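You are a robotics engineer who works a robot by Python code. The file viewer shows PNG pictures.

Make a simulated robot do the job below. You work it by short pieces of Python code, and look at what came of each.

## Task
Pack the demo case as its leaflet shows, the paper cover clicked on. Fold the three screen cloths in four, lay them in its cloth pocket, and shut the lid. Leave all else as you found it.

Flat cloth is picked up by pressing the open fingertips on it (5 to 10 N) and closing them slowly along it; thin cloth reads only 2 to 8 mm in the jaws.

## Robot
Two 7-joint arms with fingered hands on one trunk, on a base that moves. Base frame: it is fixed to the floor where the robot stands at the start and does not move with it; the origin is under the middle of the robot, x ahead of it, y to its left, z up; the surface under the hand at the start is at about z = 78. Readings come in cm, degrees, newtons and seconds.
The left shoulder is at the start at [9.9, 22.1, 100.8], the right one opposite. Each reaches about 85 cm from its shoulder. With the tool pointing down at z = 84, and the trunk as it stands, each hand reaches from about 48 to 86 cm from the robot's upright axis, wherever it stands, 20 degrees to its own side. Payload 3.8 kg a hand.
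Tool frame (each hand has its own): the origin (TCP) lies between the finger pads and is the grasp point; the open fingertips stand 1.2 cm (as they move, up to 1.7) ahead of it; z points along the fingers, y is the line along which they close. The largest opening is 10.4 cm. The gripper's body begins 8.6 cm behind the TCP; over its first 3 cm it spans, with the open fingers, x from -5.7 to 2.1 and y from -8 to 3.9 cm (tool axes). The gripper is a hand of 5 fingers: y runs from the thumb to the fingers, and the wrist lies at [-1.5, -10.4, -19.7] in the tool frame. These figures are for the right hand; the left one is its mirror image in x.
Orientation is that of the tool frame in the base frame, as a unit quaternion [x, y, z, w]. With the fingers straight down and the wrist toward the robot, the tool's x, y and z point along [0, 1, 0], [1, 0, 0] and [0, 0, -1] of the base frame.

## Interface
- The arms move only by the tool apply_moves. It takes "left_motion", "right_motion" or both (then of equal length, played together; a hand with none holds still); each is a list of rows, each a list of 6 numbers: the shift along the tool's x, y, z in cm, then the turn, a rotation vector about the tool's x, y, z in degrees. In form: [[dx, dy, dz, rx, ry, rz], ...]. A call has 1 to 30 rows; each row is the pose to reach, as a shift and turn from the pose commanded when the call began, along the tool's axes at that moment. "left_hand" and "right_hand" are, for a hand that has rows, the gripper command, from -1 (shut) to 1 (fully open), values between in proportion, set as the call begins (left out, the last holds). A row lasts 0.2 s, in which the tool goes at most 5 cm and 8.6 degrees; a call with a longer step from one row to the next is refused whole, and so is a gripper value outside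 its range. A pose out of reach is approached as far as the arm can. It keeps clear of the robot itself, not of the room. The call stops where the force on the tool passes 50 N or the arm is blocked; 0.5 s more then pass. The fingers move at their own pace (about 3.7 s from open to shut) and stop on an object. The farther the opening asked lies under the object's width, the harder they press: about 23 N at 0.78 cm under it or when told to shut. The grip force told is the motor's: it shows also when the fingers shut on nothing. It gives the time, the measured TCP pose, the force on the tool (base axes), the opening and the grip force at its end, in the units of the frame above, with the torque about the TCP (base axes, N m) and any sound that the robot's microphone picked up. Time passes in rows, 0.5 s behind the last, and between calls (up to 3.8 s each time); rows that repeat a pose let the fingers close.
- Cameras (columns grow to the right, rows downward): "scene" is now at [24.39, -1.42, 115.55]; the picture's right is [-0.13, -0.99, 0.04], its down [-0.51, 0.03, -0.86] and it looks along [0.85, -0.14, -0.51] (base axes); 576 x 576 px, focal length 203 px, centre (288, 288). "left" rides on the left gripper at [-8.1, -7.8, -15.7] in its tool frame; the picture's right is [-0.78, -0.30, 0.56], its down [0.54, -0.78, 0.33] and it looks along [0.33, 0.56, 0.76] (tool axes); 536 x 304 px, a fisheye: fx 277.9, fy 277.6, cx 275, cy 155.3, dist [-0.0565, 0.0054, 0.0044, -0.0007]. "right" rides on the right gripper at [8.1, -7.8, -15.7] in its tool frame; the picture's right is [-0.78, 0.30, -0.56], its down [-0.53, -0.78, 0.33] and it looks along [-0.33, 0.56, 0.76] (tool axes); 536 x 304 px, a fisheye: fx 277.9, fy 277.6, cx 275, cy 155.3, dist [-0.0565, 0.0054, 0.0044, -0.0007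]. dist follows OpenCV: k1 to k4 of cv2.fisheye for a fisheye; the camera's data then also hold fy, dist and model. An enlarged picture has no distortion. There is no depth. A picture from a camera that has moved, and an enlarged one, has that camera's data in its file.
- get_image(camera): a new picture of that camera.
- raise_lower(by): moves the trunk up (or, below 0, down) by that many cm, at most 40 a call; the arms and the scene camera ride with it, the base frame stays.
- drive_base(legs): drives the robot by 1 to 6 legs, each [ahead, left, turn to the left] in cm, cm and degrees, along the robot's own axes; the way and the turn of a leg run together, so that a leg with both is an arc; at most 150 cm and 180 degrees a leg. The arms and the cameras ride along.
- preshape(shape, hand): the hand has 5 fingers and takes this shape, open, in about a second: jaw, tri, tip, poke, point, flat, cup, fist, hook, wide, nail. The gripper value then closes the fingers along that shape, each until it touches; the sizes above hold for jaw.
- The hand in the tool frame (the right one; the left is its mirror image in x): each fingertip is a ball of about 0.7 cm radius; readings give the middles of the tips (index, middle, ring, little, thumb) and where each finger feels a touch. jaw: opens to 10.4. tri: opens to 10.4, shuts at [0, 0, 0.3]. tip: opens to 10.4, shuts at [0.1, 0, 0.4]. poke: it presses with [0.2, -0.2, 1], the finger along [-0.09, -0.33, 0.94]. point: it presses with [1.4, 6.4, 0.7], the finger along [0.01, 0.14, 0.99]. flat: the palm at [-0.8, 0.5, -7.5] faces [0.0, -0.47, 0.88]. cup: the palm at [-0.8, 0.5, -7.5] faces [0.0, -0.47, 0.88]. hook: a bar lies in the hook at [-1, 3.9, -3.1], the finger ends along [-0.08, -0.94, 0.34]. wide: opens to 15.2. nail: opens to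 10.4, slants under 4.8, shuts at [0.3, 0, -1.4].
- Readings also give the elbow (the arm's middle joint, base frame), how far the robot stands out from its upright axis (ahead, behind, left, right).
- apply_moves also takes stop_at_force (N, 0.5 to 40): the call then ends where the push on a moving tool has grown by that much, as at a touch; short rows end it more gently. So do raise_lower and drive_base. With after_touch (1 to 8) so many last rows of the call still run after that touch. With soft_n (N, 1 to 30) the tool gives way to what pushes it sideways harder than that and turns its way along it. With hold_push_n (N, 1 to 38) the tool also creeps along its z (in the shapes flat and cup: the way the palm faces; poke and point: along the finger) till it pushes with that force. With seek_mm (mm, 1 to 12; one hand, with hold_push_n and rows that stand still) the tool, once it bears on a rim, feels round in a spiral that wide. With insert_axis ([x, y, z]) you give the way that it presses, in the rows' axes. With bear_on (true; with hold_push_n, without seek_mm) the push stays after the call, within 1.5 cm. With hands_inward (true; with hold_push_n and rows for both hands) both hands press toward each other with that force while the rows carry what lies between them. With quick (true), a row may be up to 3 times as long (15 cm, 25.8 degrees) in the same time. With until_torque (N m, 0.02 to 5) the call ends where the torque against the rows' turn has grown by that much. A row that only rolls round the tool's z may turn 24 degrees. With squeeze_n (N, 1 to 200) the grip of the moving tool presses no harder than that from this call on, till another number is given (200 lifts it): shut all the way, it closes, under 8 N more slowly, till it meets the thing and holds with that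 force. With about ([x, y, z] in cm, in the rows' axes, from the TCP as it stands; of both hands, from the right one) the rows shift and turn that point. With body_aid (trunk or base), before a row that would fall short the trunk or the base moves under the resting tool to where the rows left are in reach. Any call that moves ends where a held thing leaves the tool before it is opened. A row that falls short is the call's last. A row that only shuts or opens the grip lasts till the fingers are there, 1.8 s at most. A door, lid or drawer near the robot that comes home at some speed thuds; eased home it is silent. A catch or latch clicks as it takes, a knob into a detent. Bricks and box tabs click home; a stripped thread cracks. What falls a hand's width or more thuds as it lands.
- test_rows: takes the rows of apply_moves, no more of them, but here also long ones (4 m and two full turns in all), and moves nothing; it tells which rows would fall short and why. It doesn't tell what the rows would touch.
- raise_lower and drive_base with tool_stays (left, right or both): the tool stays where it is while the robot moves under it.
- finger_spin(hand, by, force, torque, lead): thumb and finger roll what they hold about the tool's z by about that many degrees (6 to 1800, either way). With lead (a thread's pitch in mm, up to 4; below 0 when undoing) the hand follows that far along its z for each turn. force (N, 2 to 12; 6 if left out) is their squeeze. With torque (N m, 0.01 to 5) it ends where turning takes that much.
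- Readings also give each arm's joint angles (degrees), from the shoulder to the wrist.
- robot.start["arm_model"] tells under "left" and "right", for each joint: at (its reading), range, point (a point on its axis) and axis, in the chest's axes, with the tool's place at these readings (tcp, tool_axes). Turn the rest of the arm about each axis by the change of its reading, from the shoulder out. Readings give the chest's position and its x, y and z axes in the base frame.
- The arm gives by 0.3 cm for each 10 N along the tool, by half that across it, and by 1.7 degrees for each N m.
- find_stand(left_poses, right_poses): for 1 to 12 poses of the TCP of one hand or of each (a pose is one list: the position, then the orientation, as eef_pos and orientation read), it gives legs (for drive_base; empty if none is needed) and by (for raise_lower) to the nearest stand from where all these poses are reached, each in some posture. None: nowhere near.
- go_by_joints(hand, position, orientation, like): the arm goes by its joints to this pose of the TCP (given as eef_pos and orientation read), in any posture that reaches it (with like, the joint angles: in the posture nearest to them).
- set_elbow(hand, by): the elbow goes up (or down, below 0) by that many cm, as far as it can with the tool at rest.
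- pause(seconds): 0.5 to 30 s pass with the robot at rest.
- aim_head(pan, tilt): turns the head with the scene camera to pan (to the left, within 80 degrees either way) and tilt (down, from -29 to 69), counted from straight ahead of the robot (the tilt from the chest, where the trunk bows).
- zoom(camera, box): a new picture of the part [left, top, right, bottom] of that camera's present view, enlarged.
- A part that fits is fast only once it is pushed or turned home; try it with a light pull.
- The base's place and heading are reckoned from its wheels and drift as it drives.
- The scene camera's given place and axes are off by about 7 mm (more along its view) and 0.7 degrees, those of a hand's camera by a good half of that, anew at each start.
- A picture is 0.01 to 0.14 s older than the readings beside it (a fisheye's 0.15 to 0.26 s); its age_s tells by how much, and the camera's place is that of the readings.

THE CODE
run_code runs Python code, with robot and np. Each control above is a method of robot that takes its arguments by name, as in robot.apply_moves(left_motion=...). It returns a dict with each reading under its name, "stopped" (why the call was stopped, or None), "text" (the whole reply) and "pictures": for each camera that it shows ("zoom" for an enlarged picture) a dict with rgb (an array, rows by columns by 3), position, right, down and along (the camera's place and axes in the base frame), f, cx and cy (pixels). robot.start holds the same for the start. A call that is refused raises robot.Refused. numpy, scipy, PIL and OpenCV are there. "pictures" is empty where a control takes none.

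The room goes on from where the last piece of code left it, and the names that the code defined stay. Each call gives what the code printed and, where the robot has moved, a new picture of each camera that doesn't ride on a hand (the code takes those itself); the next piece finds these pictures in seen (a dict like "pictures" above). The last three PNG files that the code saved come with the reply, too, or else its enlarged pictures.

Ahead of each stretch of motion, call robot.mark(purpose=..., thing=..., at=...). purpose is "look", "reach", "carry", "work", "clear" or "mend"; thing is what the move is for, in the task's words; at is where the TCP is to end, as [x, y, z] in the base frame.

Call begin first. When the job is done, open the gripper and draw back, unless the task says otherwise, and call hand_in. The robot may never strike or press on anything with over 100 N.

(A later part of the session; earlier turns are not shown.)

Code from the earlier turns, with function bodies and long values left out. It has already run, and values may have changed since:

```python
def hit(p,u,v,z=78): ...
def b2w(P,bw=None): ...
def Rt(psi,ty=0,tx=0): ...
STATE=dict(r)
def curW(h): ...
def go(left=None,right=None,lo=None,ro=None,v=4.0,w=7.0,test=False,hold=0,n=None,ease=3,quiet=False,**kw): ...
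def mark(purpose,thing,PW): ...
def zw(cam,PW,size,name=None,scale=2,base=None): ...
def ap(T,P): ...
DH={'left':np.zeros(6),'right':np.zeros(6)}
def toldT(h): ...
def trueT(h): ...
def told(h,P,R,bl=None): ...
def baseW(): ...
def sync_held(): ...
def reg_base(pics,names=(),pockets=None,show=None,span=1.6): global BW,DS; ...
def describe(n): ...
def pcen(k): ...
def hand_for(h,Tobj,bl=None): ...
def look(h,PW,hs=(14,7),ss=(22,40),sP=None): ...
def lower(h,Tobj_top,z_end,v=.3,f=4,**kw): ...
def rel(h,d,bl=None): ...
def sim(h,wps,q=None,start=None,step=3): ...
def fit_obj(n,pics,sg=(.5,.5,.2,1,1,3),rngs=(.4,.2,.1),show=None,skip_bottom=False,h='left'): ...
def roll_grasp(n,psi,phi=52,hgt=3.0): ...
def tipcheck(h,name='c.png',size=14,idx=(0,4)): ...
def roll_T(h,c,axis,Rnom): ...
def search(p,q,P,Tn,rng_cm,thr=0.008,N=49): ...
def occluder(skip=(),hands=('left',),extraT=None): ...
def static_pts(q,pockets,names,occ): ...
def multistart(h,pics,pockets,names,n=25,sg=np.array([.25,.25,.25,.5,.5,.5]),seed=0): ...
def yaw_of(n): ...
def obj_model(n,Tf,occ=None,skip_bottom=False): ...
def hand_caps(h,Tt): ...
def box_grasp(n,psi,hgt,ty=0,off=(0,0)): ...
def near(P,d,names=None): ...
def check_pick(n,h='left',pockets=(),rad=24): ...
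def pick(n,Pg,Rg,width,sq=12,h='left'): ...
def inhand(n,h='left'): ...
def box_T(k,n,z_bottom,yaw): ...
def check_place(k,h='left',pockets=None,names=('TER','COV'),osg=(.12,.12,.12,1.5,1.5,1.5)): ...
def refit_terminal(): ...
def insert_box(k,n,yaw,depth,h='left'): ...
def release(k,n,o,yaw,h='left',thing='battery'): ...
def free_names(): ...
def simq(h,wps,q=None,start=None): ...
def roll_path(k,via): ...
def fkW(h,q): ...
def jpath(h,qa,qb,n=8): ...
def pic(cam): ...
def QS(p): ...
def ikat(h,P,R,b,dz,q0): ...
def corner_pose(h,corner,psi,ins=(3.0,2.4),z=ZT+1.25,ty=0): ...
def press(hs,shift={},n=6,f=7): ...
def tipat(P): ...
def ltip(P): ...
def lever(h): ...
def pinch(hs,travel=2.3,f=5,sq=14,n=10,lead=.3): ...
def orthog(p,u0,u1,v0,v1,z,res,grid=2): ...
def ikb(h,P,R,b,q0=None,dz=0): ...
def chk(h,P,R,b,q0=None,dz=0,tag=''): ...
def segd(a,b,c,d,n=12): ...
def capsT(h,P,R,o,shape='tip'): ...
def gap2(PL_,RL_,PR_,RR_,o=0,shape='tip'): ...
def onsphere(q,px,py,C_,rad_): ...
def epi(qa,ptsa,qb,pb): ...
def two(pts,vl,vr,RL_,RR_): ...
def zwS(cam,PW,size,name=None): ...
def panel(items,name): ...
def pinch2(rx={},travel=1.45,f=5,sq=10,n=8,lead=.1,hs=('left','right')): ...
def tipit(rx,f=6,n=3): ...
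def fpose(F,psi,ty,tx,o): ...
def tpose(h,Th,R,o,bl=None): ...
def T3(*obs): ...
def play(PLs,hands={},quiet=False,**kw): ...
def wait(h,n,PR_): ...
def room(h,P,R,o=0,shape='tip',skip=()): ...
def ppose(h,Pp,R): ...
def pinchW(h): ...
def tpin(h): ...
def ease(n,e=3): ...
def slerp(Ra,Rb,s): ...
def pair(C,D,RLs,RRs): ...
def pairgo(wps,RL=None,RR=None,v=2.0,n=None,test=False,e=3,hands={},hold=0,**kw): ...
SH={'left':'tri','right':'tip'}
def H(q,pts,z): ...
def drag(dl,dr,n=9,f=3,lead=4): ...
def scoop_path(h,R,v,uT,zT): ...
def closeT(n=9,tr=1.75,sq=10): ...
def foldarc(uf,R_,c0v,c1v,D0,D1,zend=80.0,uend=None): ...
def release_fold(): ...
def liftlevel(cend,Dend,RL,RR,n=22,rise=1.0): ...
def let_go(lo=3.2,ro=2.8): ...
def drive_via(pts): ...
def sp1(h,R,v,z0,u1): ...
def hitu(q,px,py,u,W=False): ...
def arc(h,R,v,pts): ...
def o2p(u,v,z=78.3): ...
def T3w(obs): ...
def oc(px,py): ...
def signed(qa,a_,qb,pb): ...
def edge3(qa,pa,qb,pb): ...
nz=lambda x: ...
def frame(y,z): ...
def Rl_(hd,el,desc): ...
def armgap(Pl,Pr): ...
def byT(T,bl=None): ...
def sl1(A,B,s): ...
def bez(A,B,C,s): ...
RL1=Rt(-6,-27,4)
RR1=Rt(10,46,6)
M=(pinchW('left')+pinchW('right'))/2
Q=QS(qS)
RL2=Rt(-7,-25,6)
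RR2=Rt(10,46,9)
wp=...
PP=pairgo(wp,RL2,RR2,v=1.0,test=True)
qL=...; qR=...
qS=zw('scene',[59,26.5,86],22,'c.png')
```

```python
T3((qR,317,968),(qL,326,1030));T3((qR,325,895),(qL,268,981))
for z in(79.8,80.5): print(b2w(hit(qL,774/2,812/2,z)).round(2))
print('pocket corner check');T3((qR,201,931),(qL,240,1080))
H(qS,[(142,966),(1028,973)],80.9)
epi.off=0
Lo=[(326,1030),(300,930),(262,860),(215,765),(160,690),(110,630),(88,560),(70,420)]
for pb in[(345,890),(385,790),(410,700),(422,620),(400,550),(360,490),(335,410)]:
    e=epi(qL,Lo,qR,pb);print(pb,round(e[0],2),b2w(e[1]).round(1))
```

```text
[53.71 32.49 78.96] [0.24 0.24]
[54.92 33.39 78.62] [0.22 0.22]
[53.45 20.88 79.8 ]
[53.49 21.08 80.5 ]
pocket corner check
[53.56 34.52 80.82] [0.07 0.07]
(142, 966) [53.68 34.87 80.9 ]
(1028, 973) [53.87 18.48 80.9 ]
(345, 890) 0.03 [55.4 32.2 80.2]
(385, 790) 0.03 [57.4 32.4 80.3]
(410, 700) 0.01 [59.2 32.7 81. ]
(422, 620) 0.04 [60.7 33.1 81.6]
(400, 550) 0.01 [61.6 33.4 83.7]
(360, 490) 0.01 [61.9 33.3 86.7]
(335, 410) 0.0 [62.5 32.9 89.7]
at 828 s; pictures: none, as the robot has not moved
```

```python
RL3=Rt(-9,-24,16);RR3=Rt(16,45,16)
wp=[([70.8,25.7,91.0],[-.5,8.7,-.95],1.2),([70.2,25.7,88.8],[-.2,8.7,-1.0])]
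PP=pairgo(wp,RL3,RR3,v=1.1,test=True)
ok=min(min(room(h,p+DH[h][:3],R,0,SH[h])[0] for p,R in zip(*PP[h])) for h in PP);print(ok)
if ok>1.2:
    mark('work','grey screen cloth',PP['right'][0][-1])
    r=pairgo(wp,RL3,RR3,v=1.1,hold=1)
    for k in range(2): qR=zwS('right',[63,26.5,83],12,'a.png');qL=zwS('left',[63,26.5,83],12,'b.png')
    qS=zw('scene',[62,26.5,84],22,'c.png')
```

```text
12 rows; span 8.76 8.94 gap 5.7 room [(3.4, 13, [77.5, 35.2, 92.0]), (2.2, 14, [77.4, 17.2, 91.0])]
every row is in reach
left 
2.2
t 830.7 stopped: None []
  left W [69.95 30.33 88.42] F [-0.2, -0.3, 0.5] T [0.04, 0.05, 0.08] open 0.0 grip 12.2 elbow [ 25.94  54.34 103.01] q [63.1, 20.5, -54.1, 60.9, 47.9, -35.5, 33.7]
  right W [70.31 21.13 89.28] F [0.1, 0.1, 0.0] T [0.02, -0.01, 0.04] open 0.0 grip 10.9 elbow [ 26.75  -2.1  101.71] q [59.6, 11.7, -34.1, 45.5, 78.6, -38.1, -0.2]
pinches [70.2  30.1  88.27] [70.3  21.44 89.25]
at 831 s; pictures: scene, a.png, b.png, c.png
```

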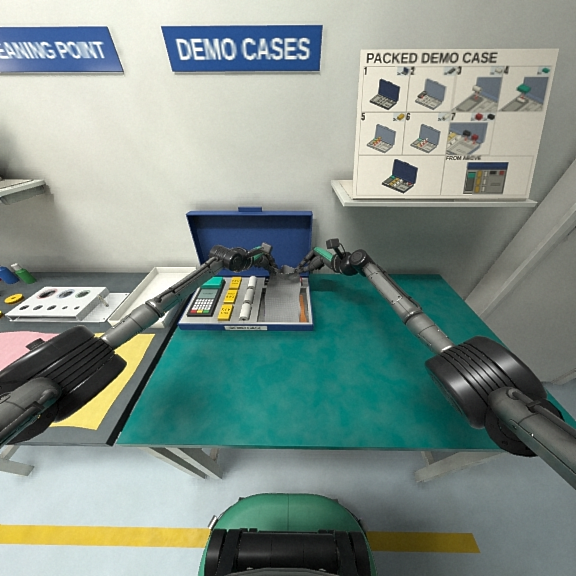

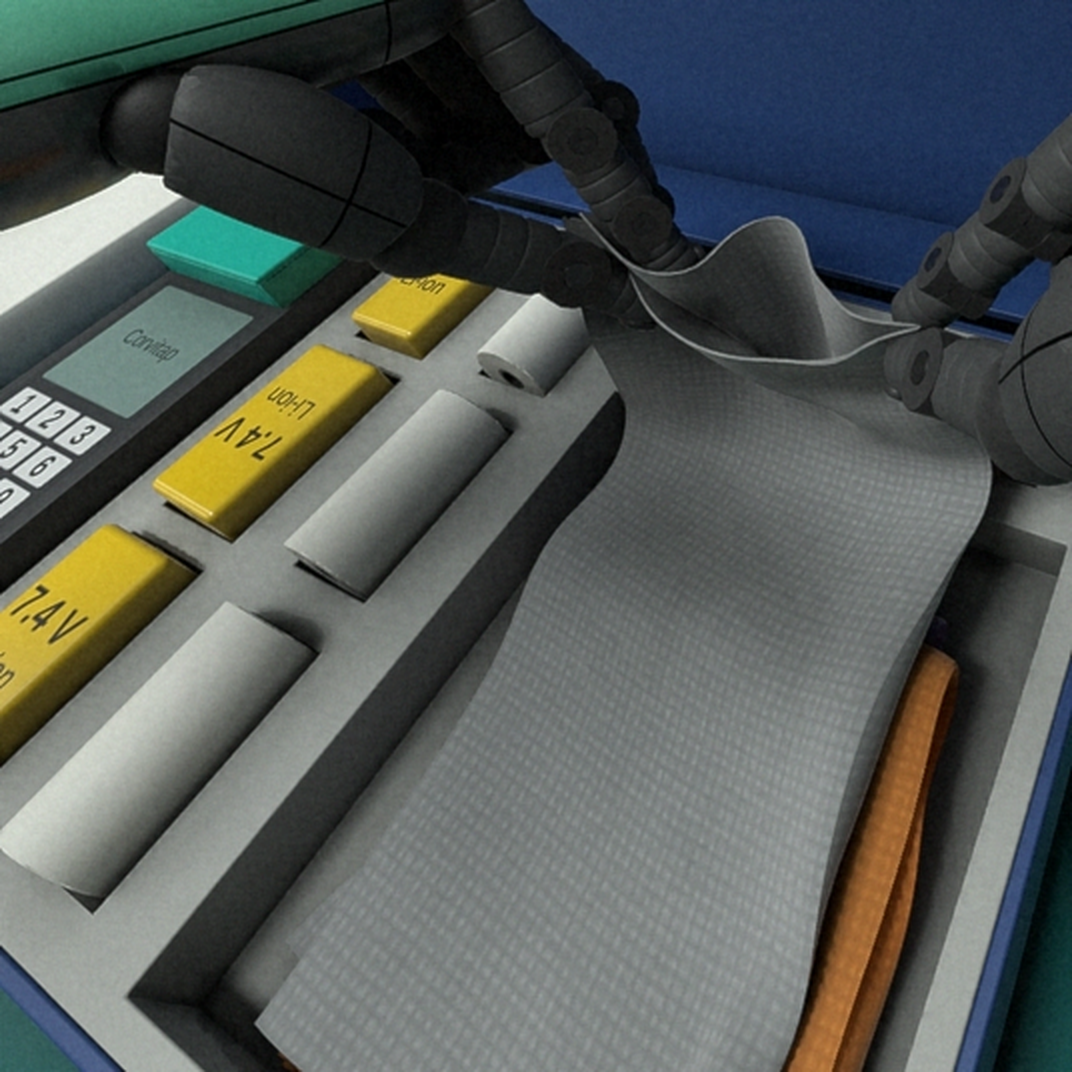

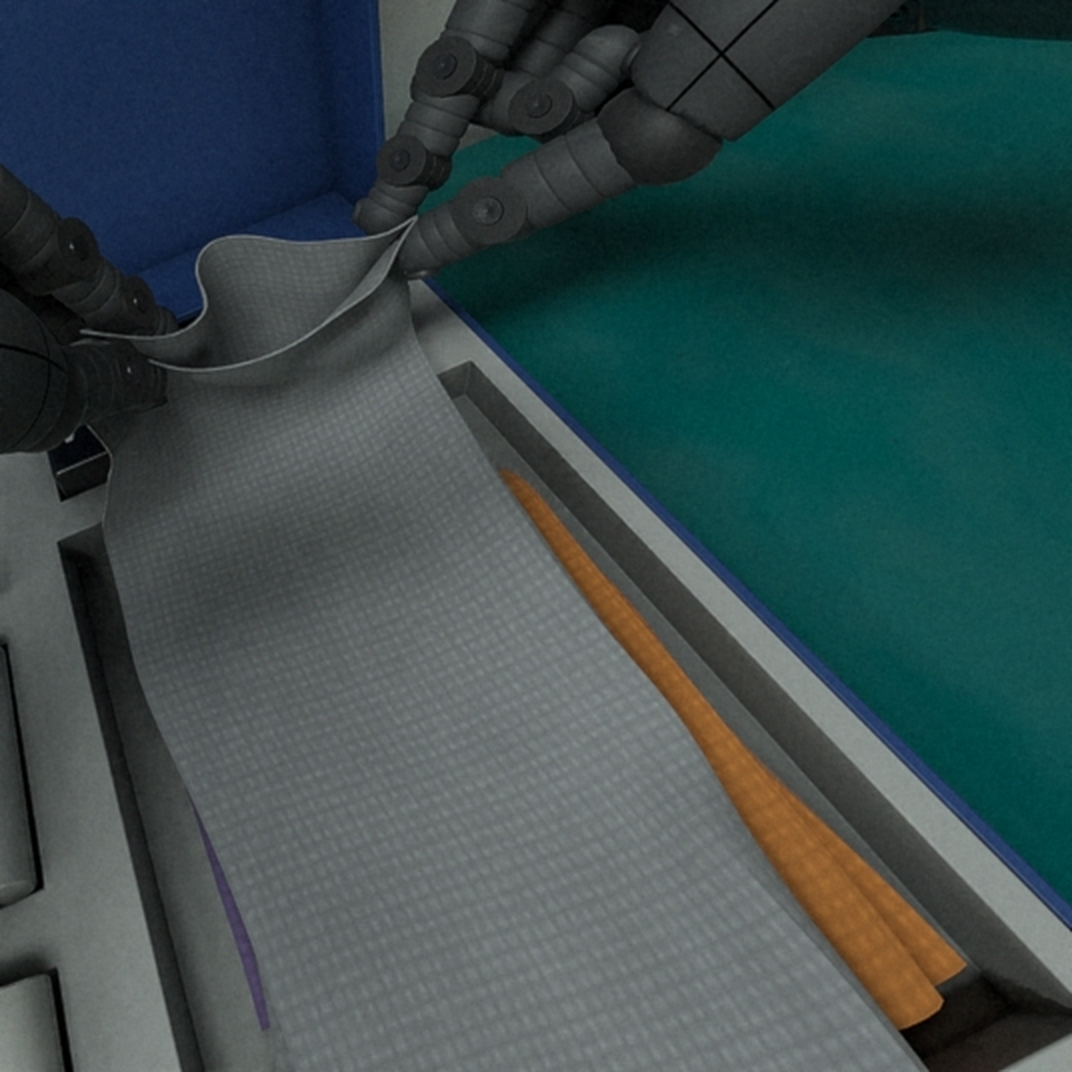

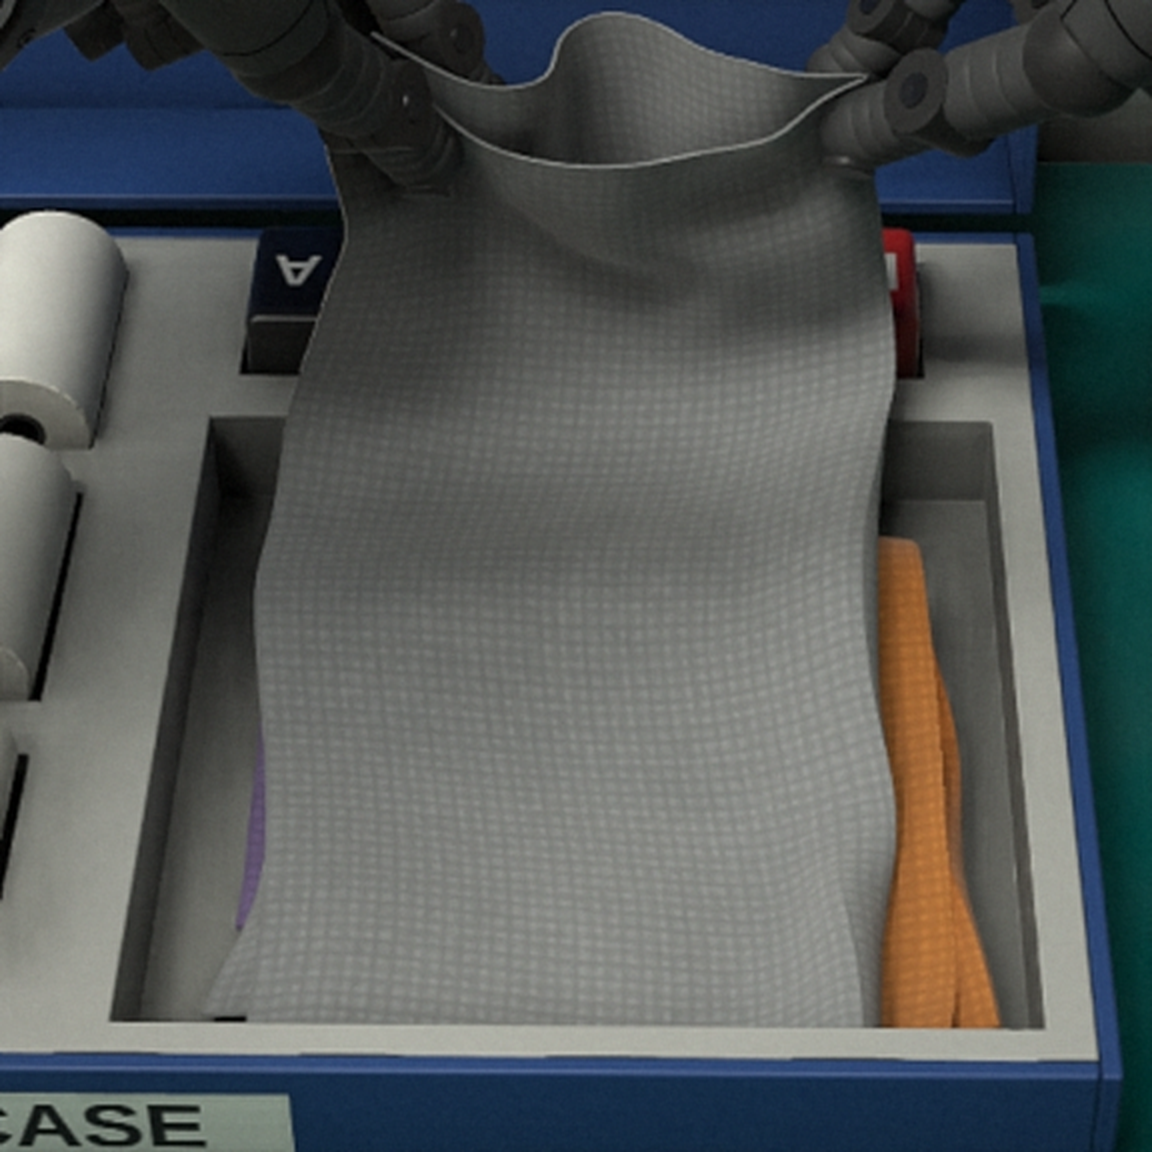

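```python
RL4=Rt(-10,-22,18);RR4=Rt(18,45,16)
wp=[([66,25.7,88.6],[.5,8.7,-.9],2.0),([62.3,25.7,86.5],[1.1,8.6,-.6],1.5),([58.8,25.7,84.0],[1.3,8.55,-.4])]
PP=pairgo(wp,RL4,RR4,v=1.0,test=True)
ok=min(min(room(h,p+DH[h][:3],R,0,SH[h])[0] for p,R in zip(*PP[h])) for h in PP);print(ok)
if ok>1.0:
    mark('work','grey screen cloth',PP['right'][0][-1])
    r=pairgo(wp,RL4,RR4,v=1.0,hold=1)
    for k in range(2): qR=zwS('right',[60,26.5,83],11,'a.png');qL=zwS('left',[60,26.5,83],11,'b.png')
    qS=zw('scene',[61,26.5,83],22,'c.png')
```

```text
16 rows; span 8.66 8.74 gap 5.5 room [(3.7, 13, [77.4, 35.2, 91.0]), (2.7, 14, [77.3, 17.2, 90.0])]
every row is in reach
left 
2.7
t 834.4 stopped: None []
  left W [59.11 30.15 83.98] F [-0.1, -0.2, 0.6] T [0.04, 0.06, 0.05] open 0.0 grip 12.0 elbow [18.64 60.42 97.99] q [44.6, 33.3, -52.1, 91.6, 25.8, -38.7, 54.2]
  right W [58.14 21.05 84.23] F [0.2, 0.3, -0.2] T [0.03, -0.01, 0.03] open 0.0 grip 10.1 elbow [17.55 -9.85 95.21] q [36.5, 27.7, -37.3, 82.5, 68.6, -32.6, 18.0]
pinches [59.38 29.93 83.83] [58.11 21.36 84.2 ]
at 835 s; pictures: scene, a.png, b.png, c.png
```

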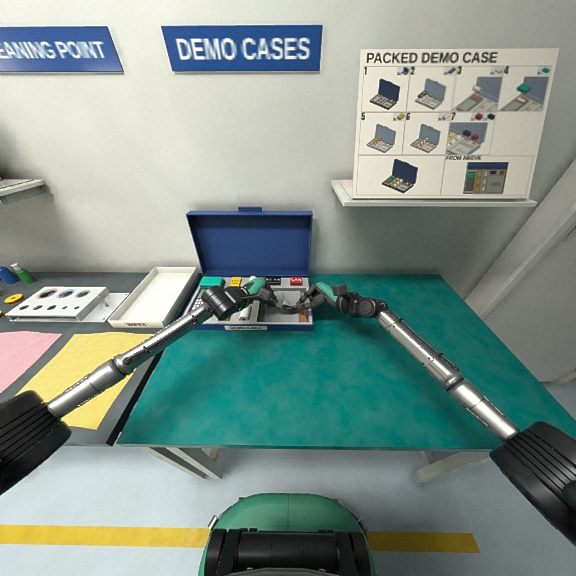

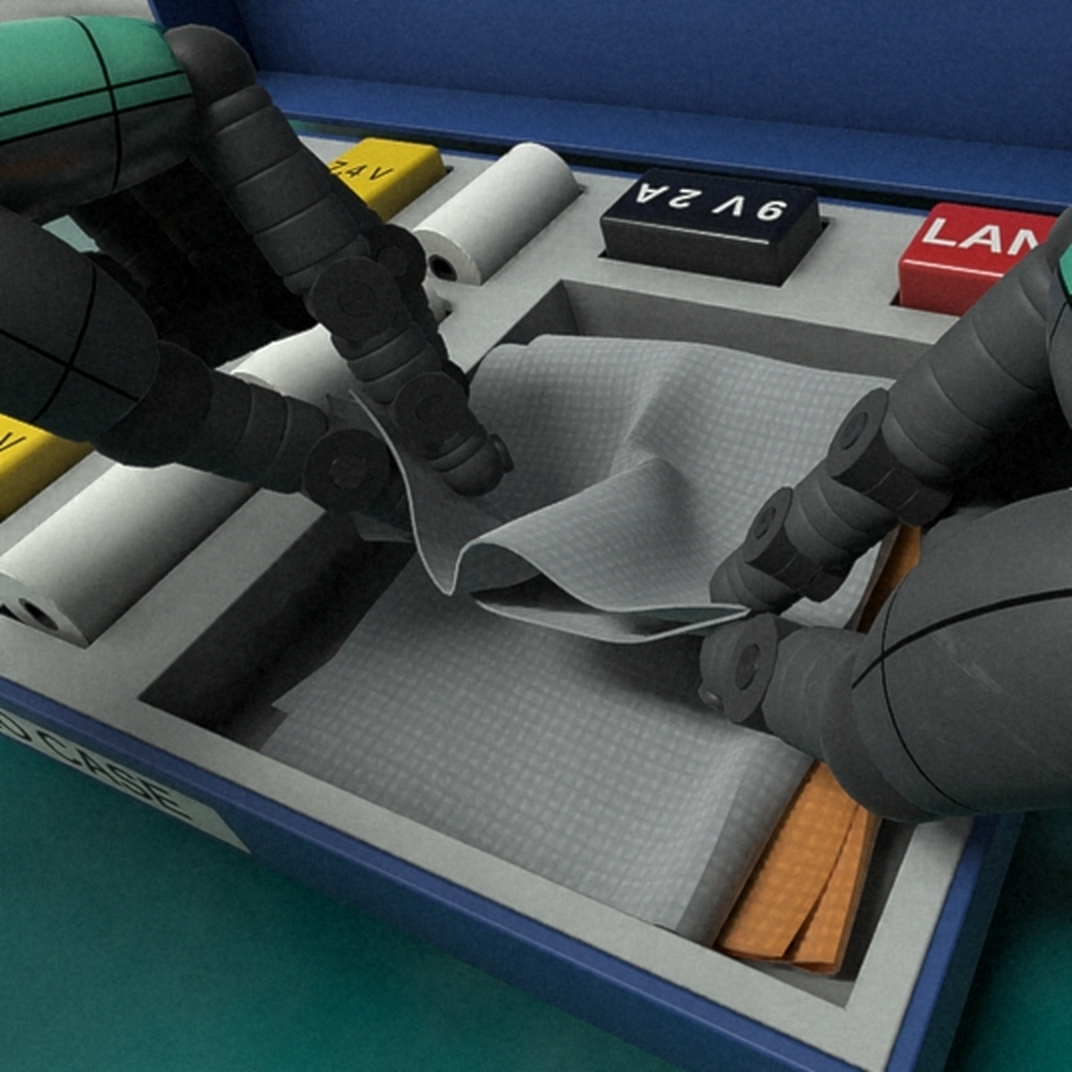

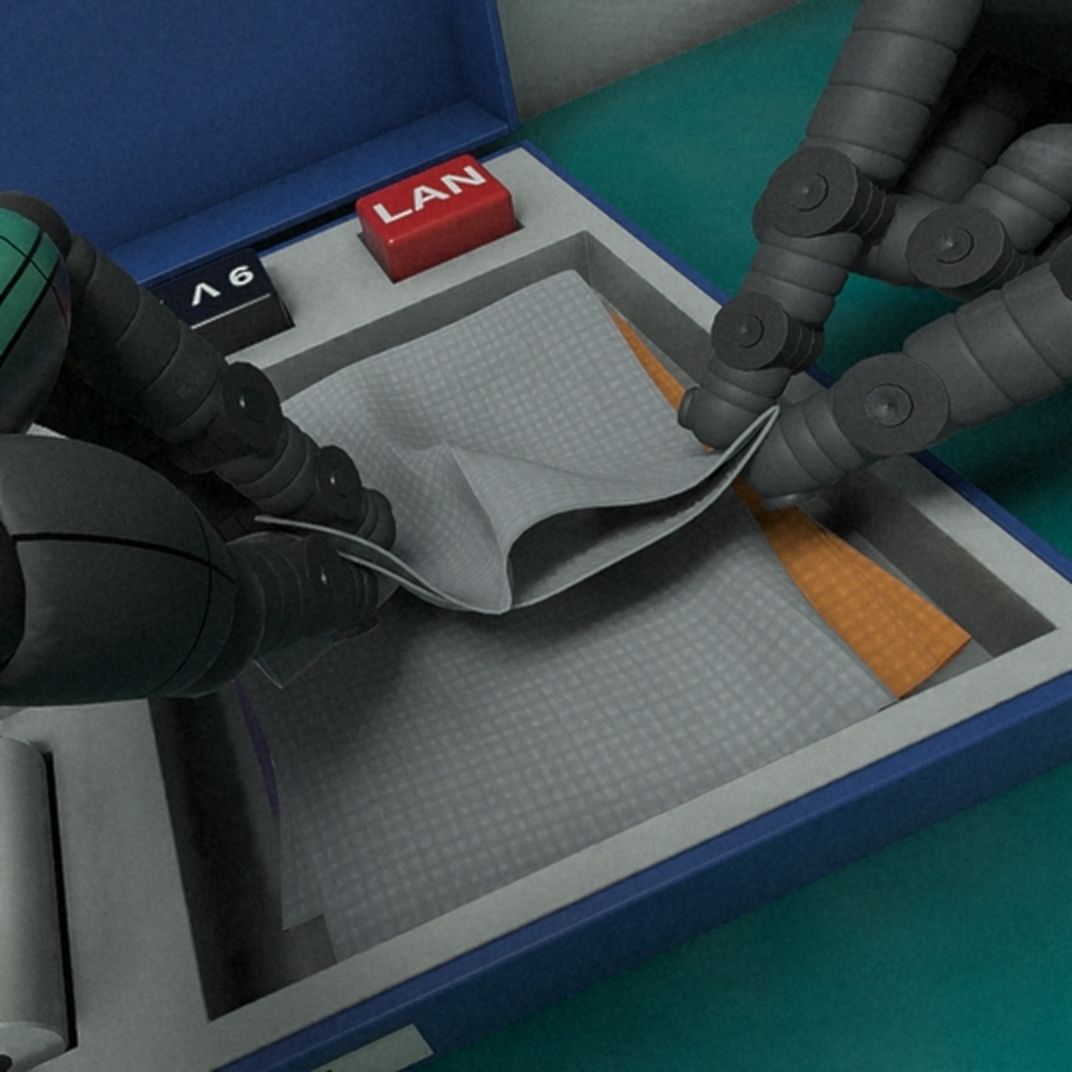

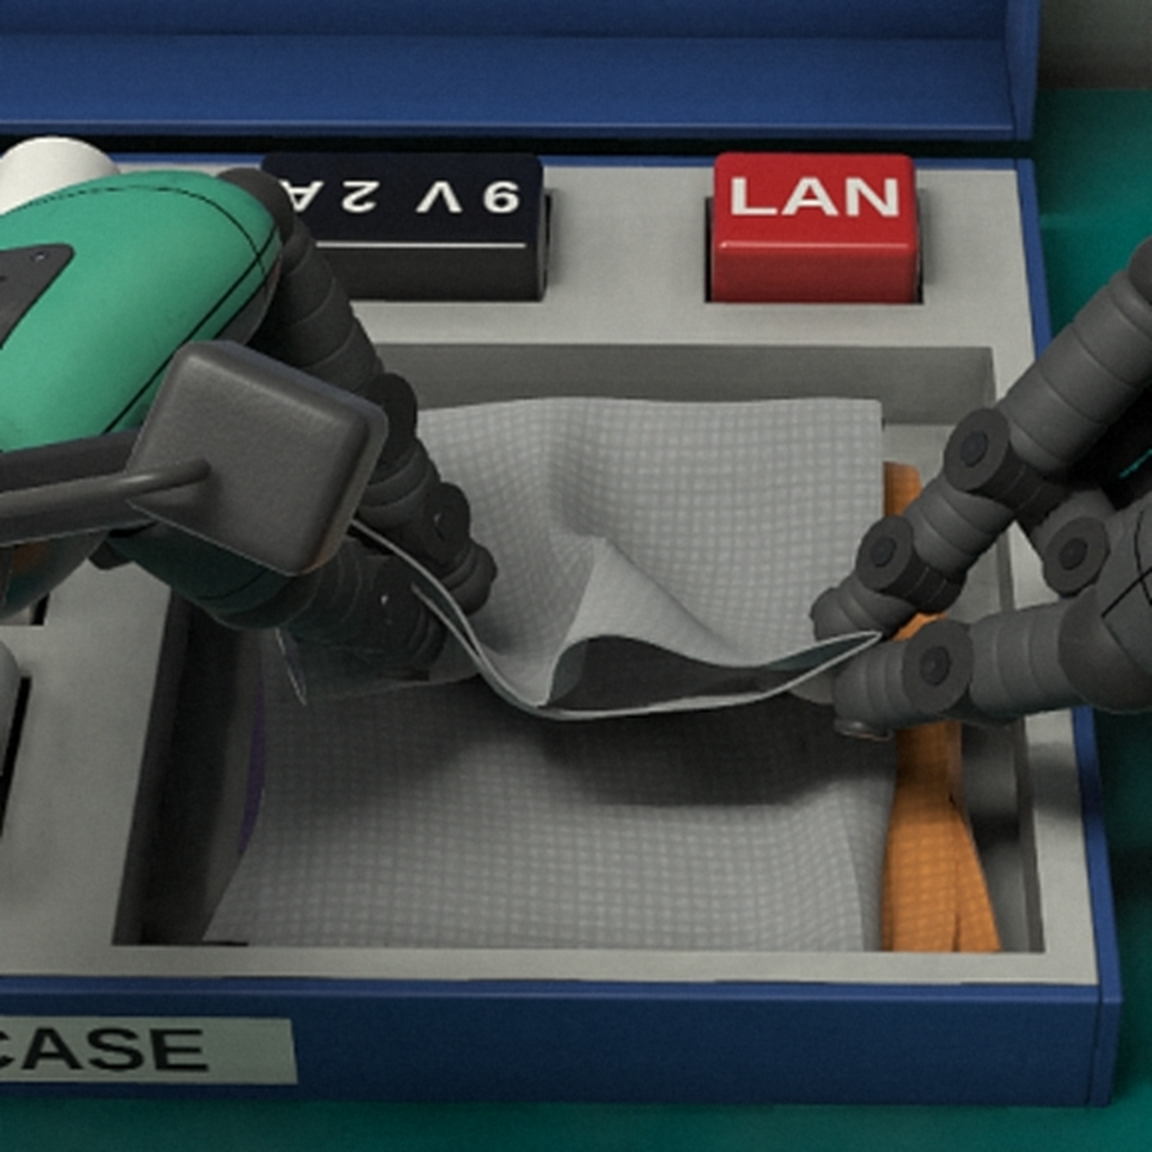

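```python
mark('work','grey screen cloth',curW('right')[0]+[-.6,0,-.6])
r=pairgo([([58.15,25.7,83.3],[1.2,8.6,-.6])],v=.45,e=1)
mark('clear','grey screen cloth',curW('right')[0]+[-4.8,-1.2,4.6])
PPs={}
for h,sg in(('left',1),('right',-1)):
    p,R=curW(h)
    d=[[0,0,0],[0,0,0],[0,0,.05],[0,0,.15],[-.3,0,.35],[-.9,sg*.1,.7],[-1.7,sg*.2,1.2],[-2.6,sg*.4,2.0],[-3.5,sg*.7,3.0],[-4.3,sg*1.0,4.0],[-4.8,sg*1.2,4.6]]
    PPs[h]=(p+np.array(d),np.array([R]*len(d)))
r=play(PPs,{'left':3.2,'right':2.8},squeeze_n=200)
for k in range(2): qR=zwS('right',[60,26.5,82],11,'a.png');qL=zwS('left',[60,26.5,82],11,'b.png')
qS=zw('scene',[61,26.5,82],22,'c.png')
```

```text
t 835.6 stopped: None []
  left W [58.46 30.15 83.14] F [-0.3, -0.4, 0.3] T [0.05, 0.01, 0.09] open 0.0 grip 11.8 elbow [18.13 60.48 97.6 ] q [43.0, 33.5, -51.9, 92.2, 24.4, -38.2, 54.9]
  right W [57.61 21.03 83.58] F [0.1, 0.4, -0.2] T [0.02, -0.01, 0.01] open 0.0 grip 10.0 elbow [ 17.06 -10.03  94.9 ] q [35.4, 27.9, -37.4, 83.0, 68.6, -31.9, 17.7]
pinches [58.73 29.93 82.99] [57.59 21.34 83.55]
t 839.2 stopped: None []
  left W [53.69 31.4  87.67] F [-0.3, -0.6, 0.3] T [0.06, 0.01, 0.09] open 3.1 grip 0.1 elbow [15.42 64.06 98.51] q [38.8, 41.6, -48.0, 108.8, 24.0, -46.0, 58.9]
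  right W [52.81 19.83 88.17] F [0.2, 0.2, -0.2] T [0.03, 0.0, 0.04] open 2.96 grip 0.1 elbow [ 13.96 -13.9   95.49] q [29.2, 36.4, -34.1, 101.1, 60.1, -35.7, 32.4]
at 839 s; pictures: scene, a.png, b.png, c.png
```

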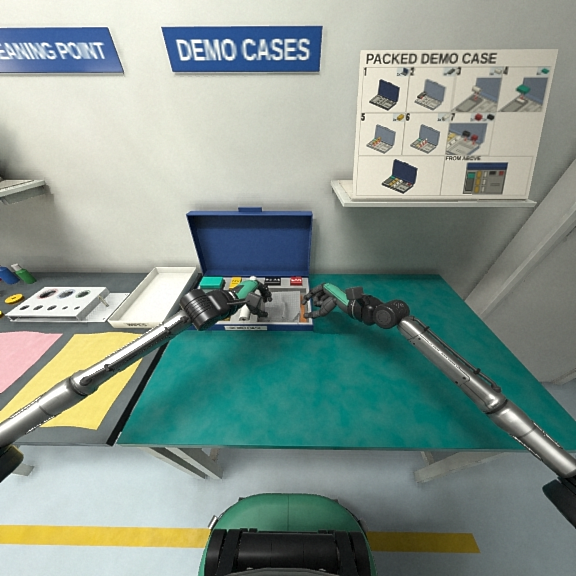

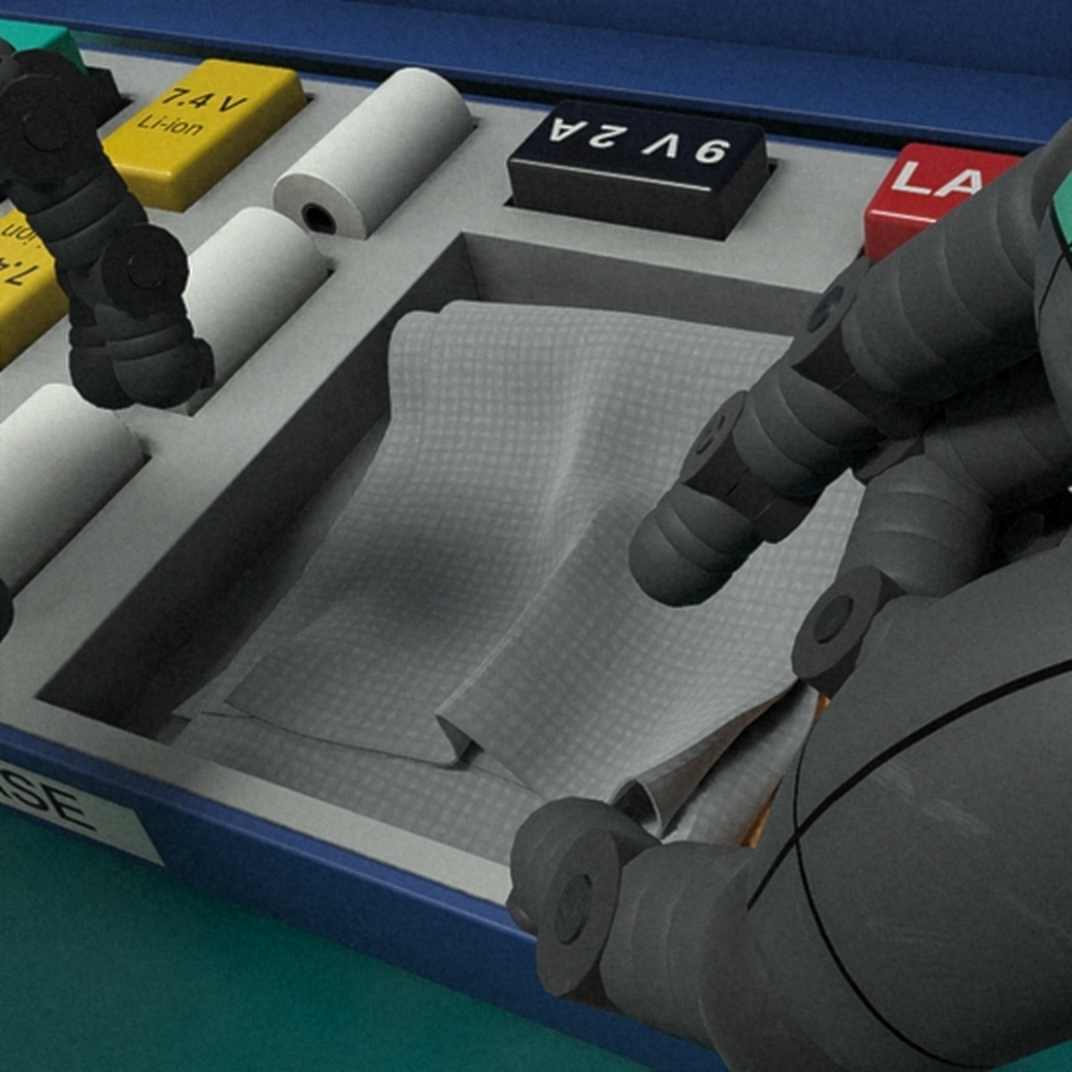

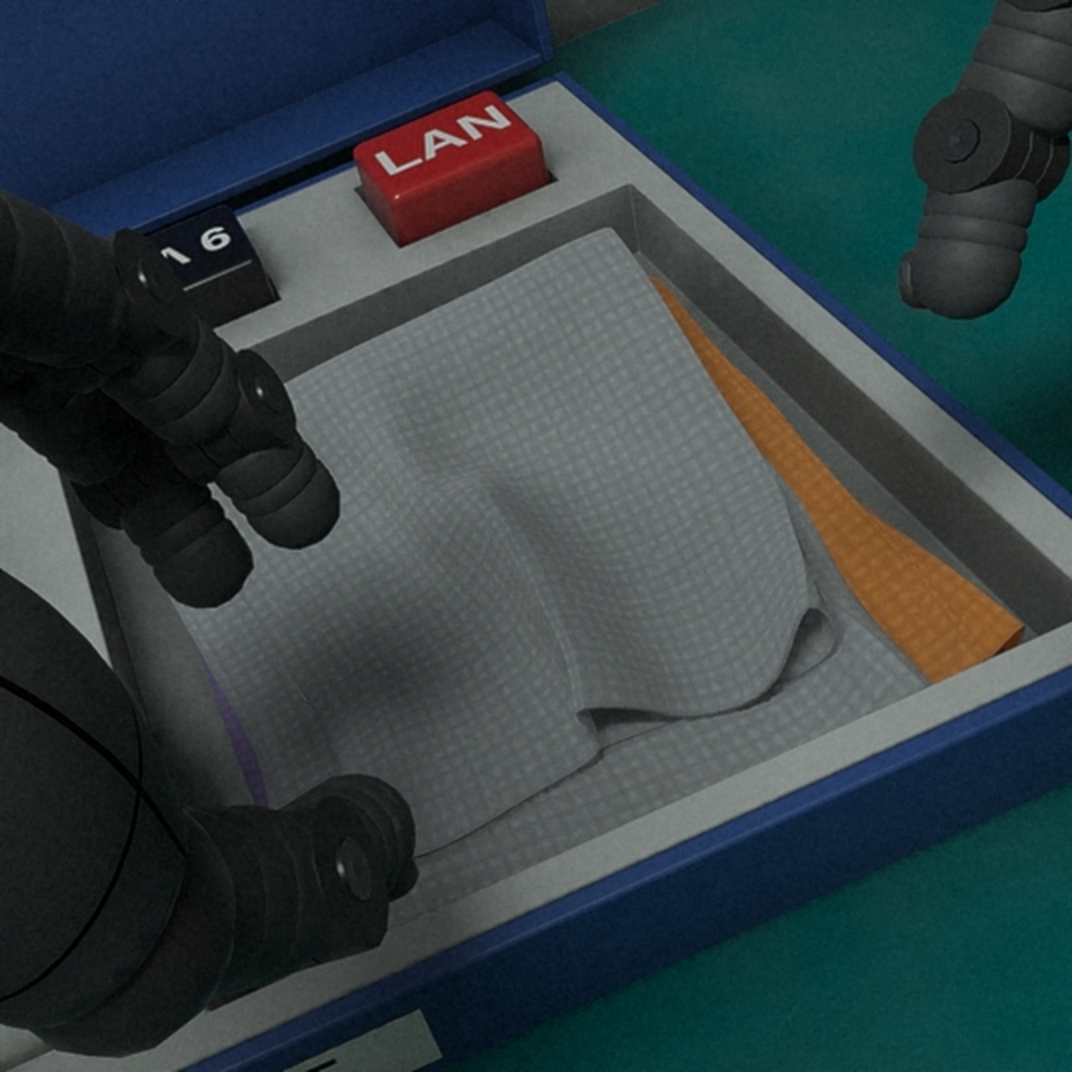

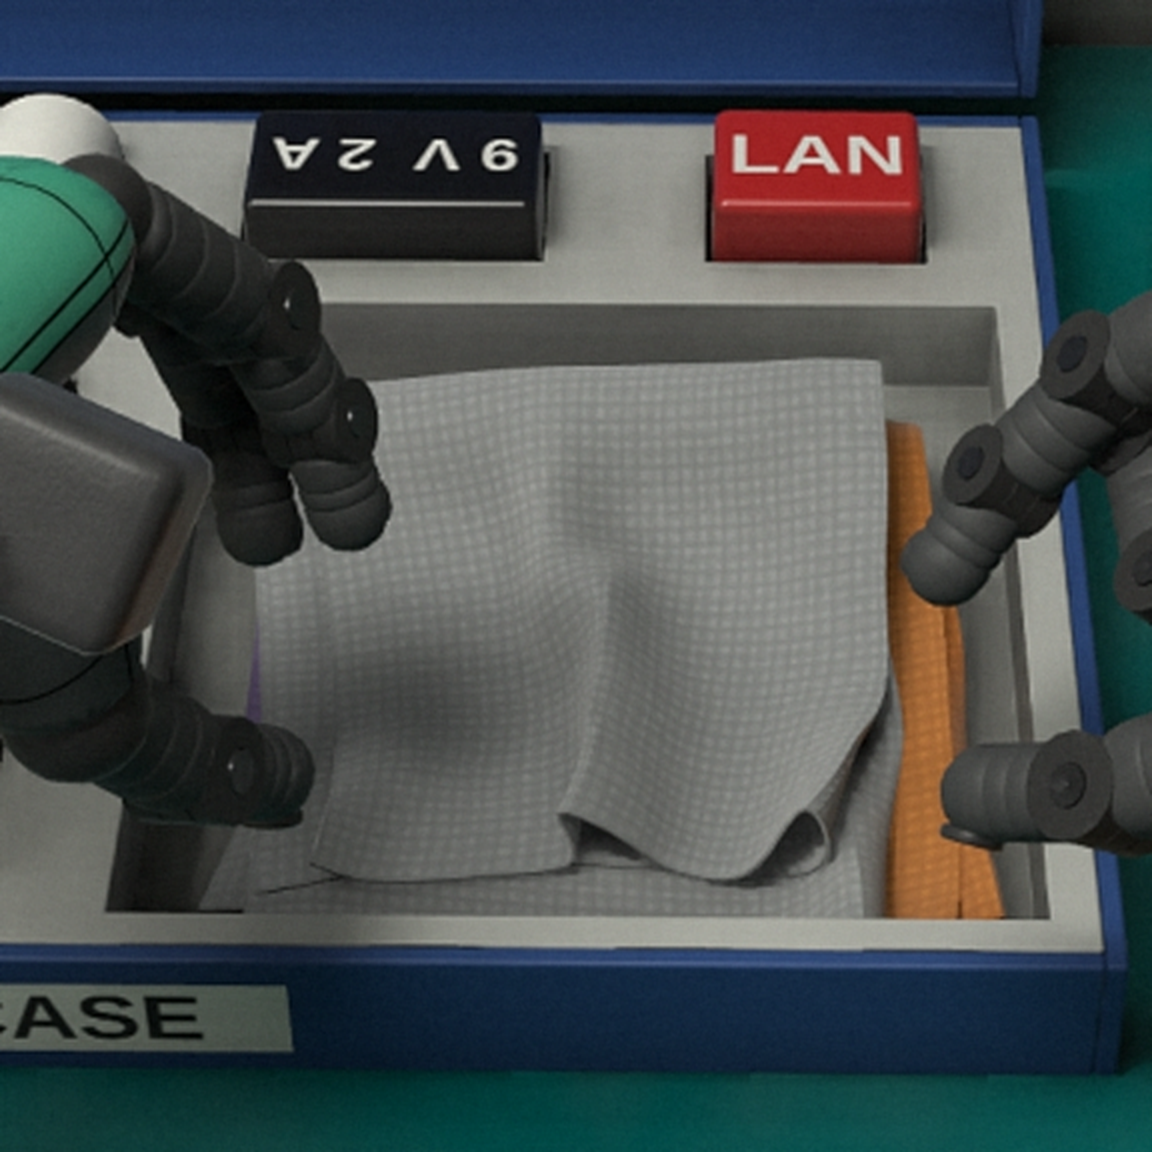

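```python
Q=QS(qS)
print('At');T3w([(Q,311,864,1),(qR,224,703,0)])
print('Bt');T3w([(Q,262,893,1),(qR,187,717,0)])
print('Ab');T3w([(Q,199,910,1),(qR,172,714,0)])
print('ruck');T3w([(Q,560,814,1),(qR,436,714,0),(qL,578,711,0)])
print('ruck foot');T3w([(Q,572,862,1),(qR,456,762,0),(qL,598,752,0)])
print('loop top');T3w([(Q,806,811,1),(qR,633,781,0),(qL,812,609,0)])
print('far right');T3w([(Q,880,362,1),(qL,611,229,0)])
print('ruck apex');T3w([(Q,606,570,1),(qR,608,505,0),(qL,484,478,0)])
print(np.array([ap(trueT(h),np.array(STATE[h+'_fingertips'])) for h in('left','right')]).round(1).tolist())
```

```text
At
[55.05 31.42 80.41] [np.float64(0.17), np.float64(0.17)]
Bt
[54.76 32.29 79.95] [np.float64(0.17), np.float64(0.17)]
Ab
[55.28 33.57 78.83] [np.float64(0.17), np.float64(0.17)]
ruck
[55.79 26.9  81.07] [np.float64(0.2), np.float64(0.1), np.float64(0.11)]
ruck foot
[55.69 26.72 79.84] [np.float64(0.22), np.float64(0.1), np.float64(0.12)]
loop top
[55.28 22.54 81.84] [np.float64(0.21), np.float64(0.11), np.float64(0.12)]
far right
[64.6  21.29 84.13] [np.float64(0.11), np.float64(0.11)]
ruck apex
[61.44 26.21 81.55] [np.float64(0.28), np.float64(0.25), np.float64(0.17)]
[[[56.0, 30.4, 88.6], [56.2, 32.0, 88.0], [52.2, 35.9, 91.7], [52.1, 37.4, 91.8], [51.5, 31.4, 87.0]], [[55.0, 20.3, 88.6], [52.4, 15.7, 91.0], [52.5, 14.1, 90.3], [52.6, 12.8, 89.9], [50.7, 19.8, 87.8]]]
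at 839 s; pictures: none, as the robot has not moved
```

```python
WR=[told('right',[47,7,89],Rt(8,52,12))]
mark('clear','grey screen cloth',WR[-1][0])
r=go(right=WR,v=2.2,w=6)
qR=zwS('right',[63,25,82],10,'a.png');qS=zw('scene',[63,25,82],16,'b.png');qT=zw('scene',[80,38,105],12,'c.png')
```

```text
t 841.4 stopped: None []
  right W [46.91  6.96 88.72] F [0.4, 0.3, -0.2] T [0.02, 0.0, 0.05] open 2.96 grip 0.1 elbow [  4.85 -22.72 101.4 ] q [5.3, 59.1, -16.5, 112.5, 86.7, -25.0, 23.8]
at 841 s; pictures: scene, a.png, b.png, c.png
```

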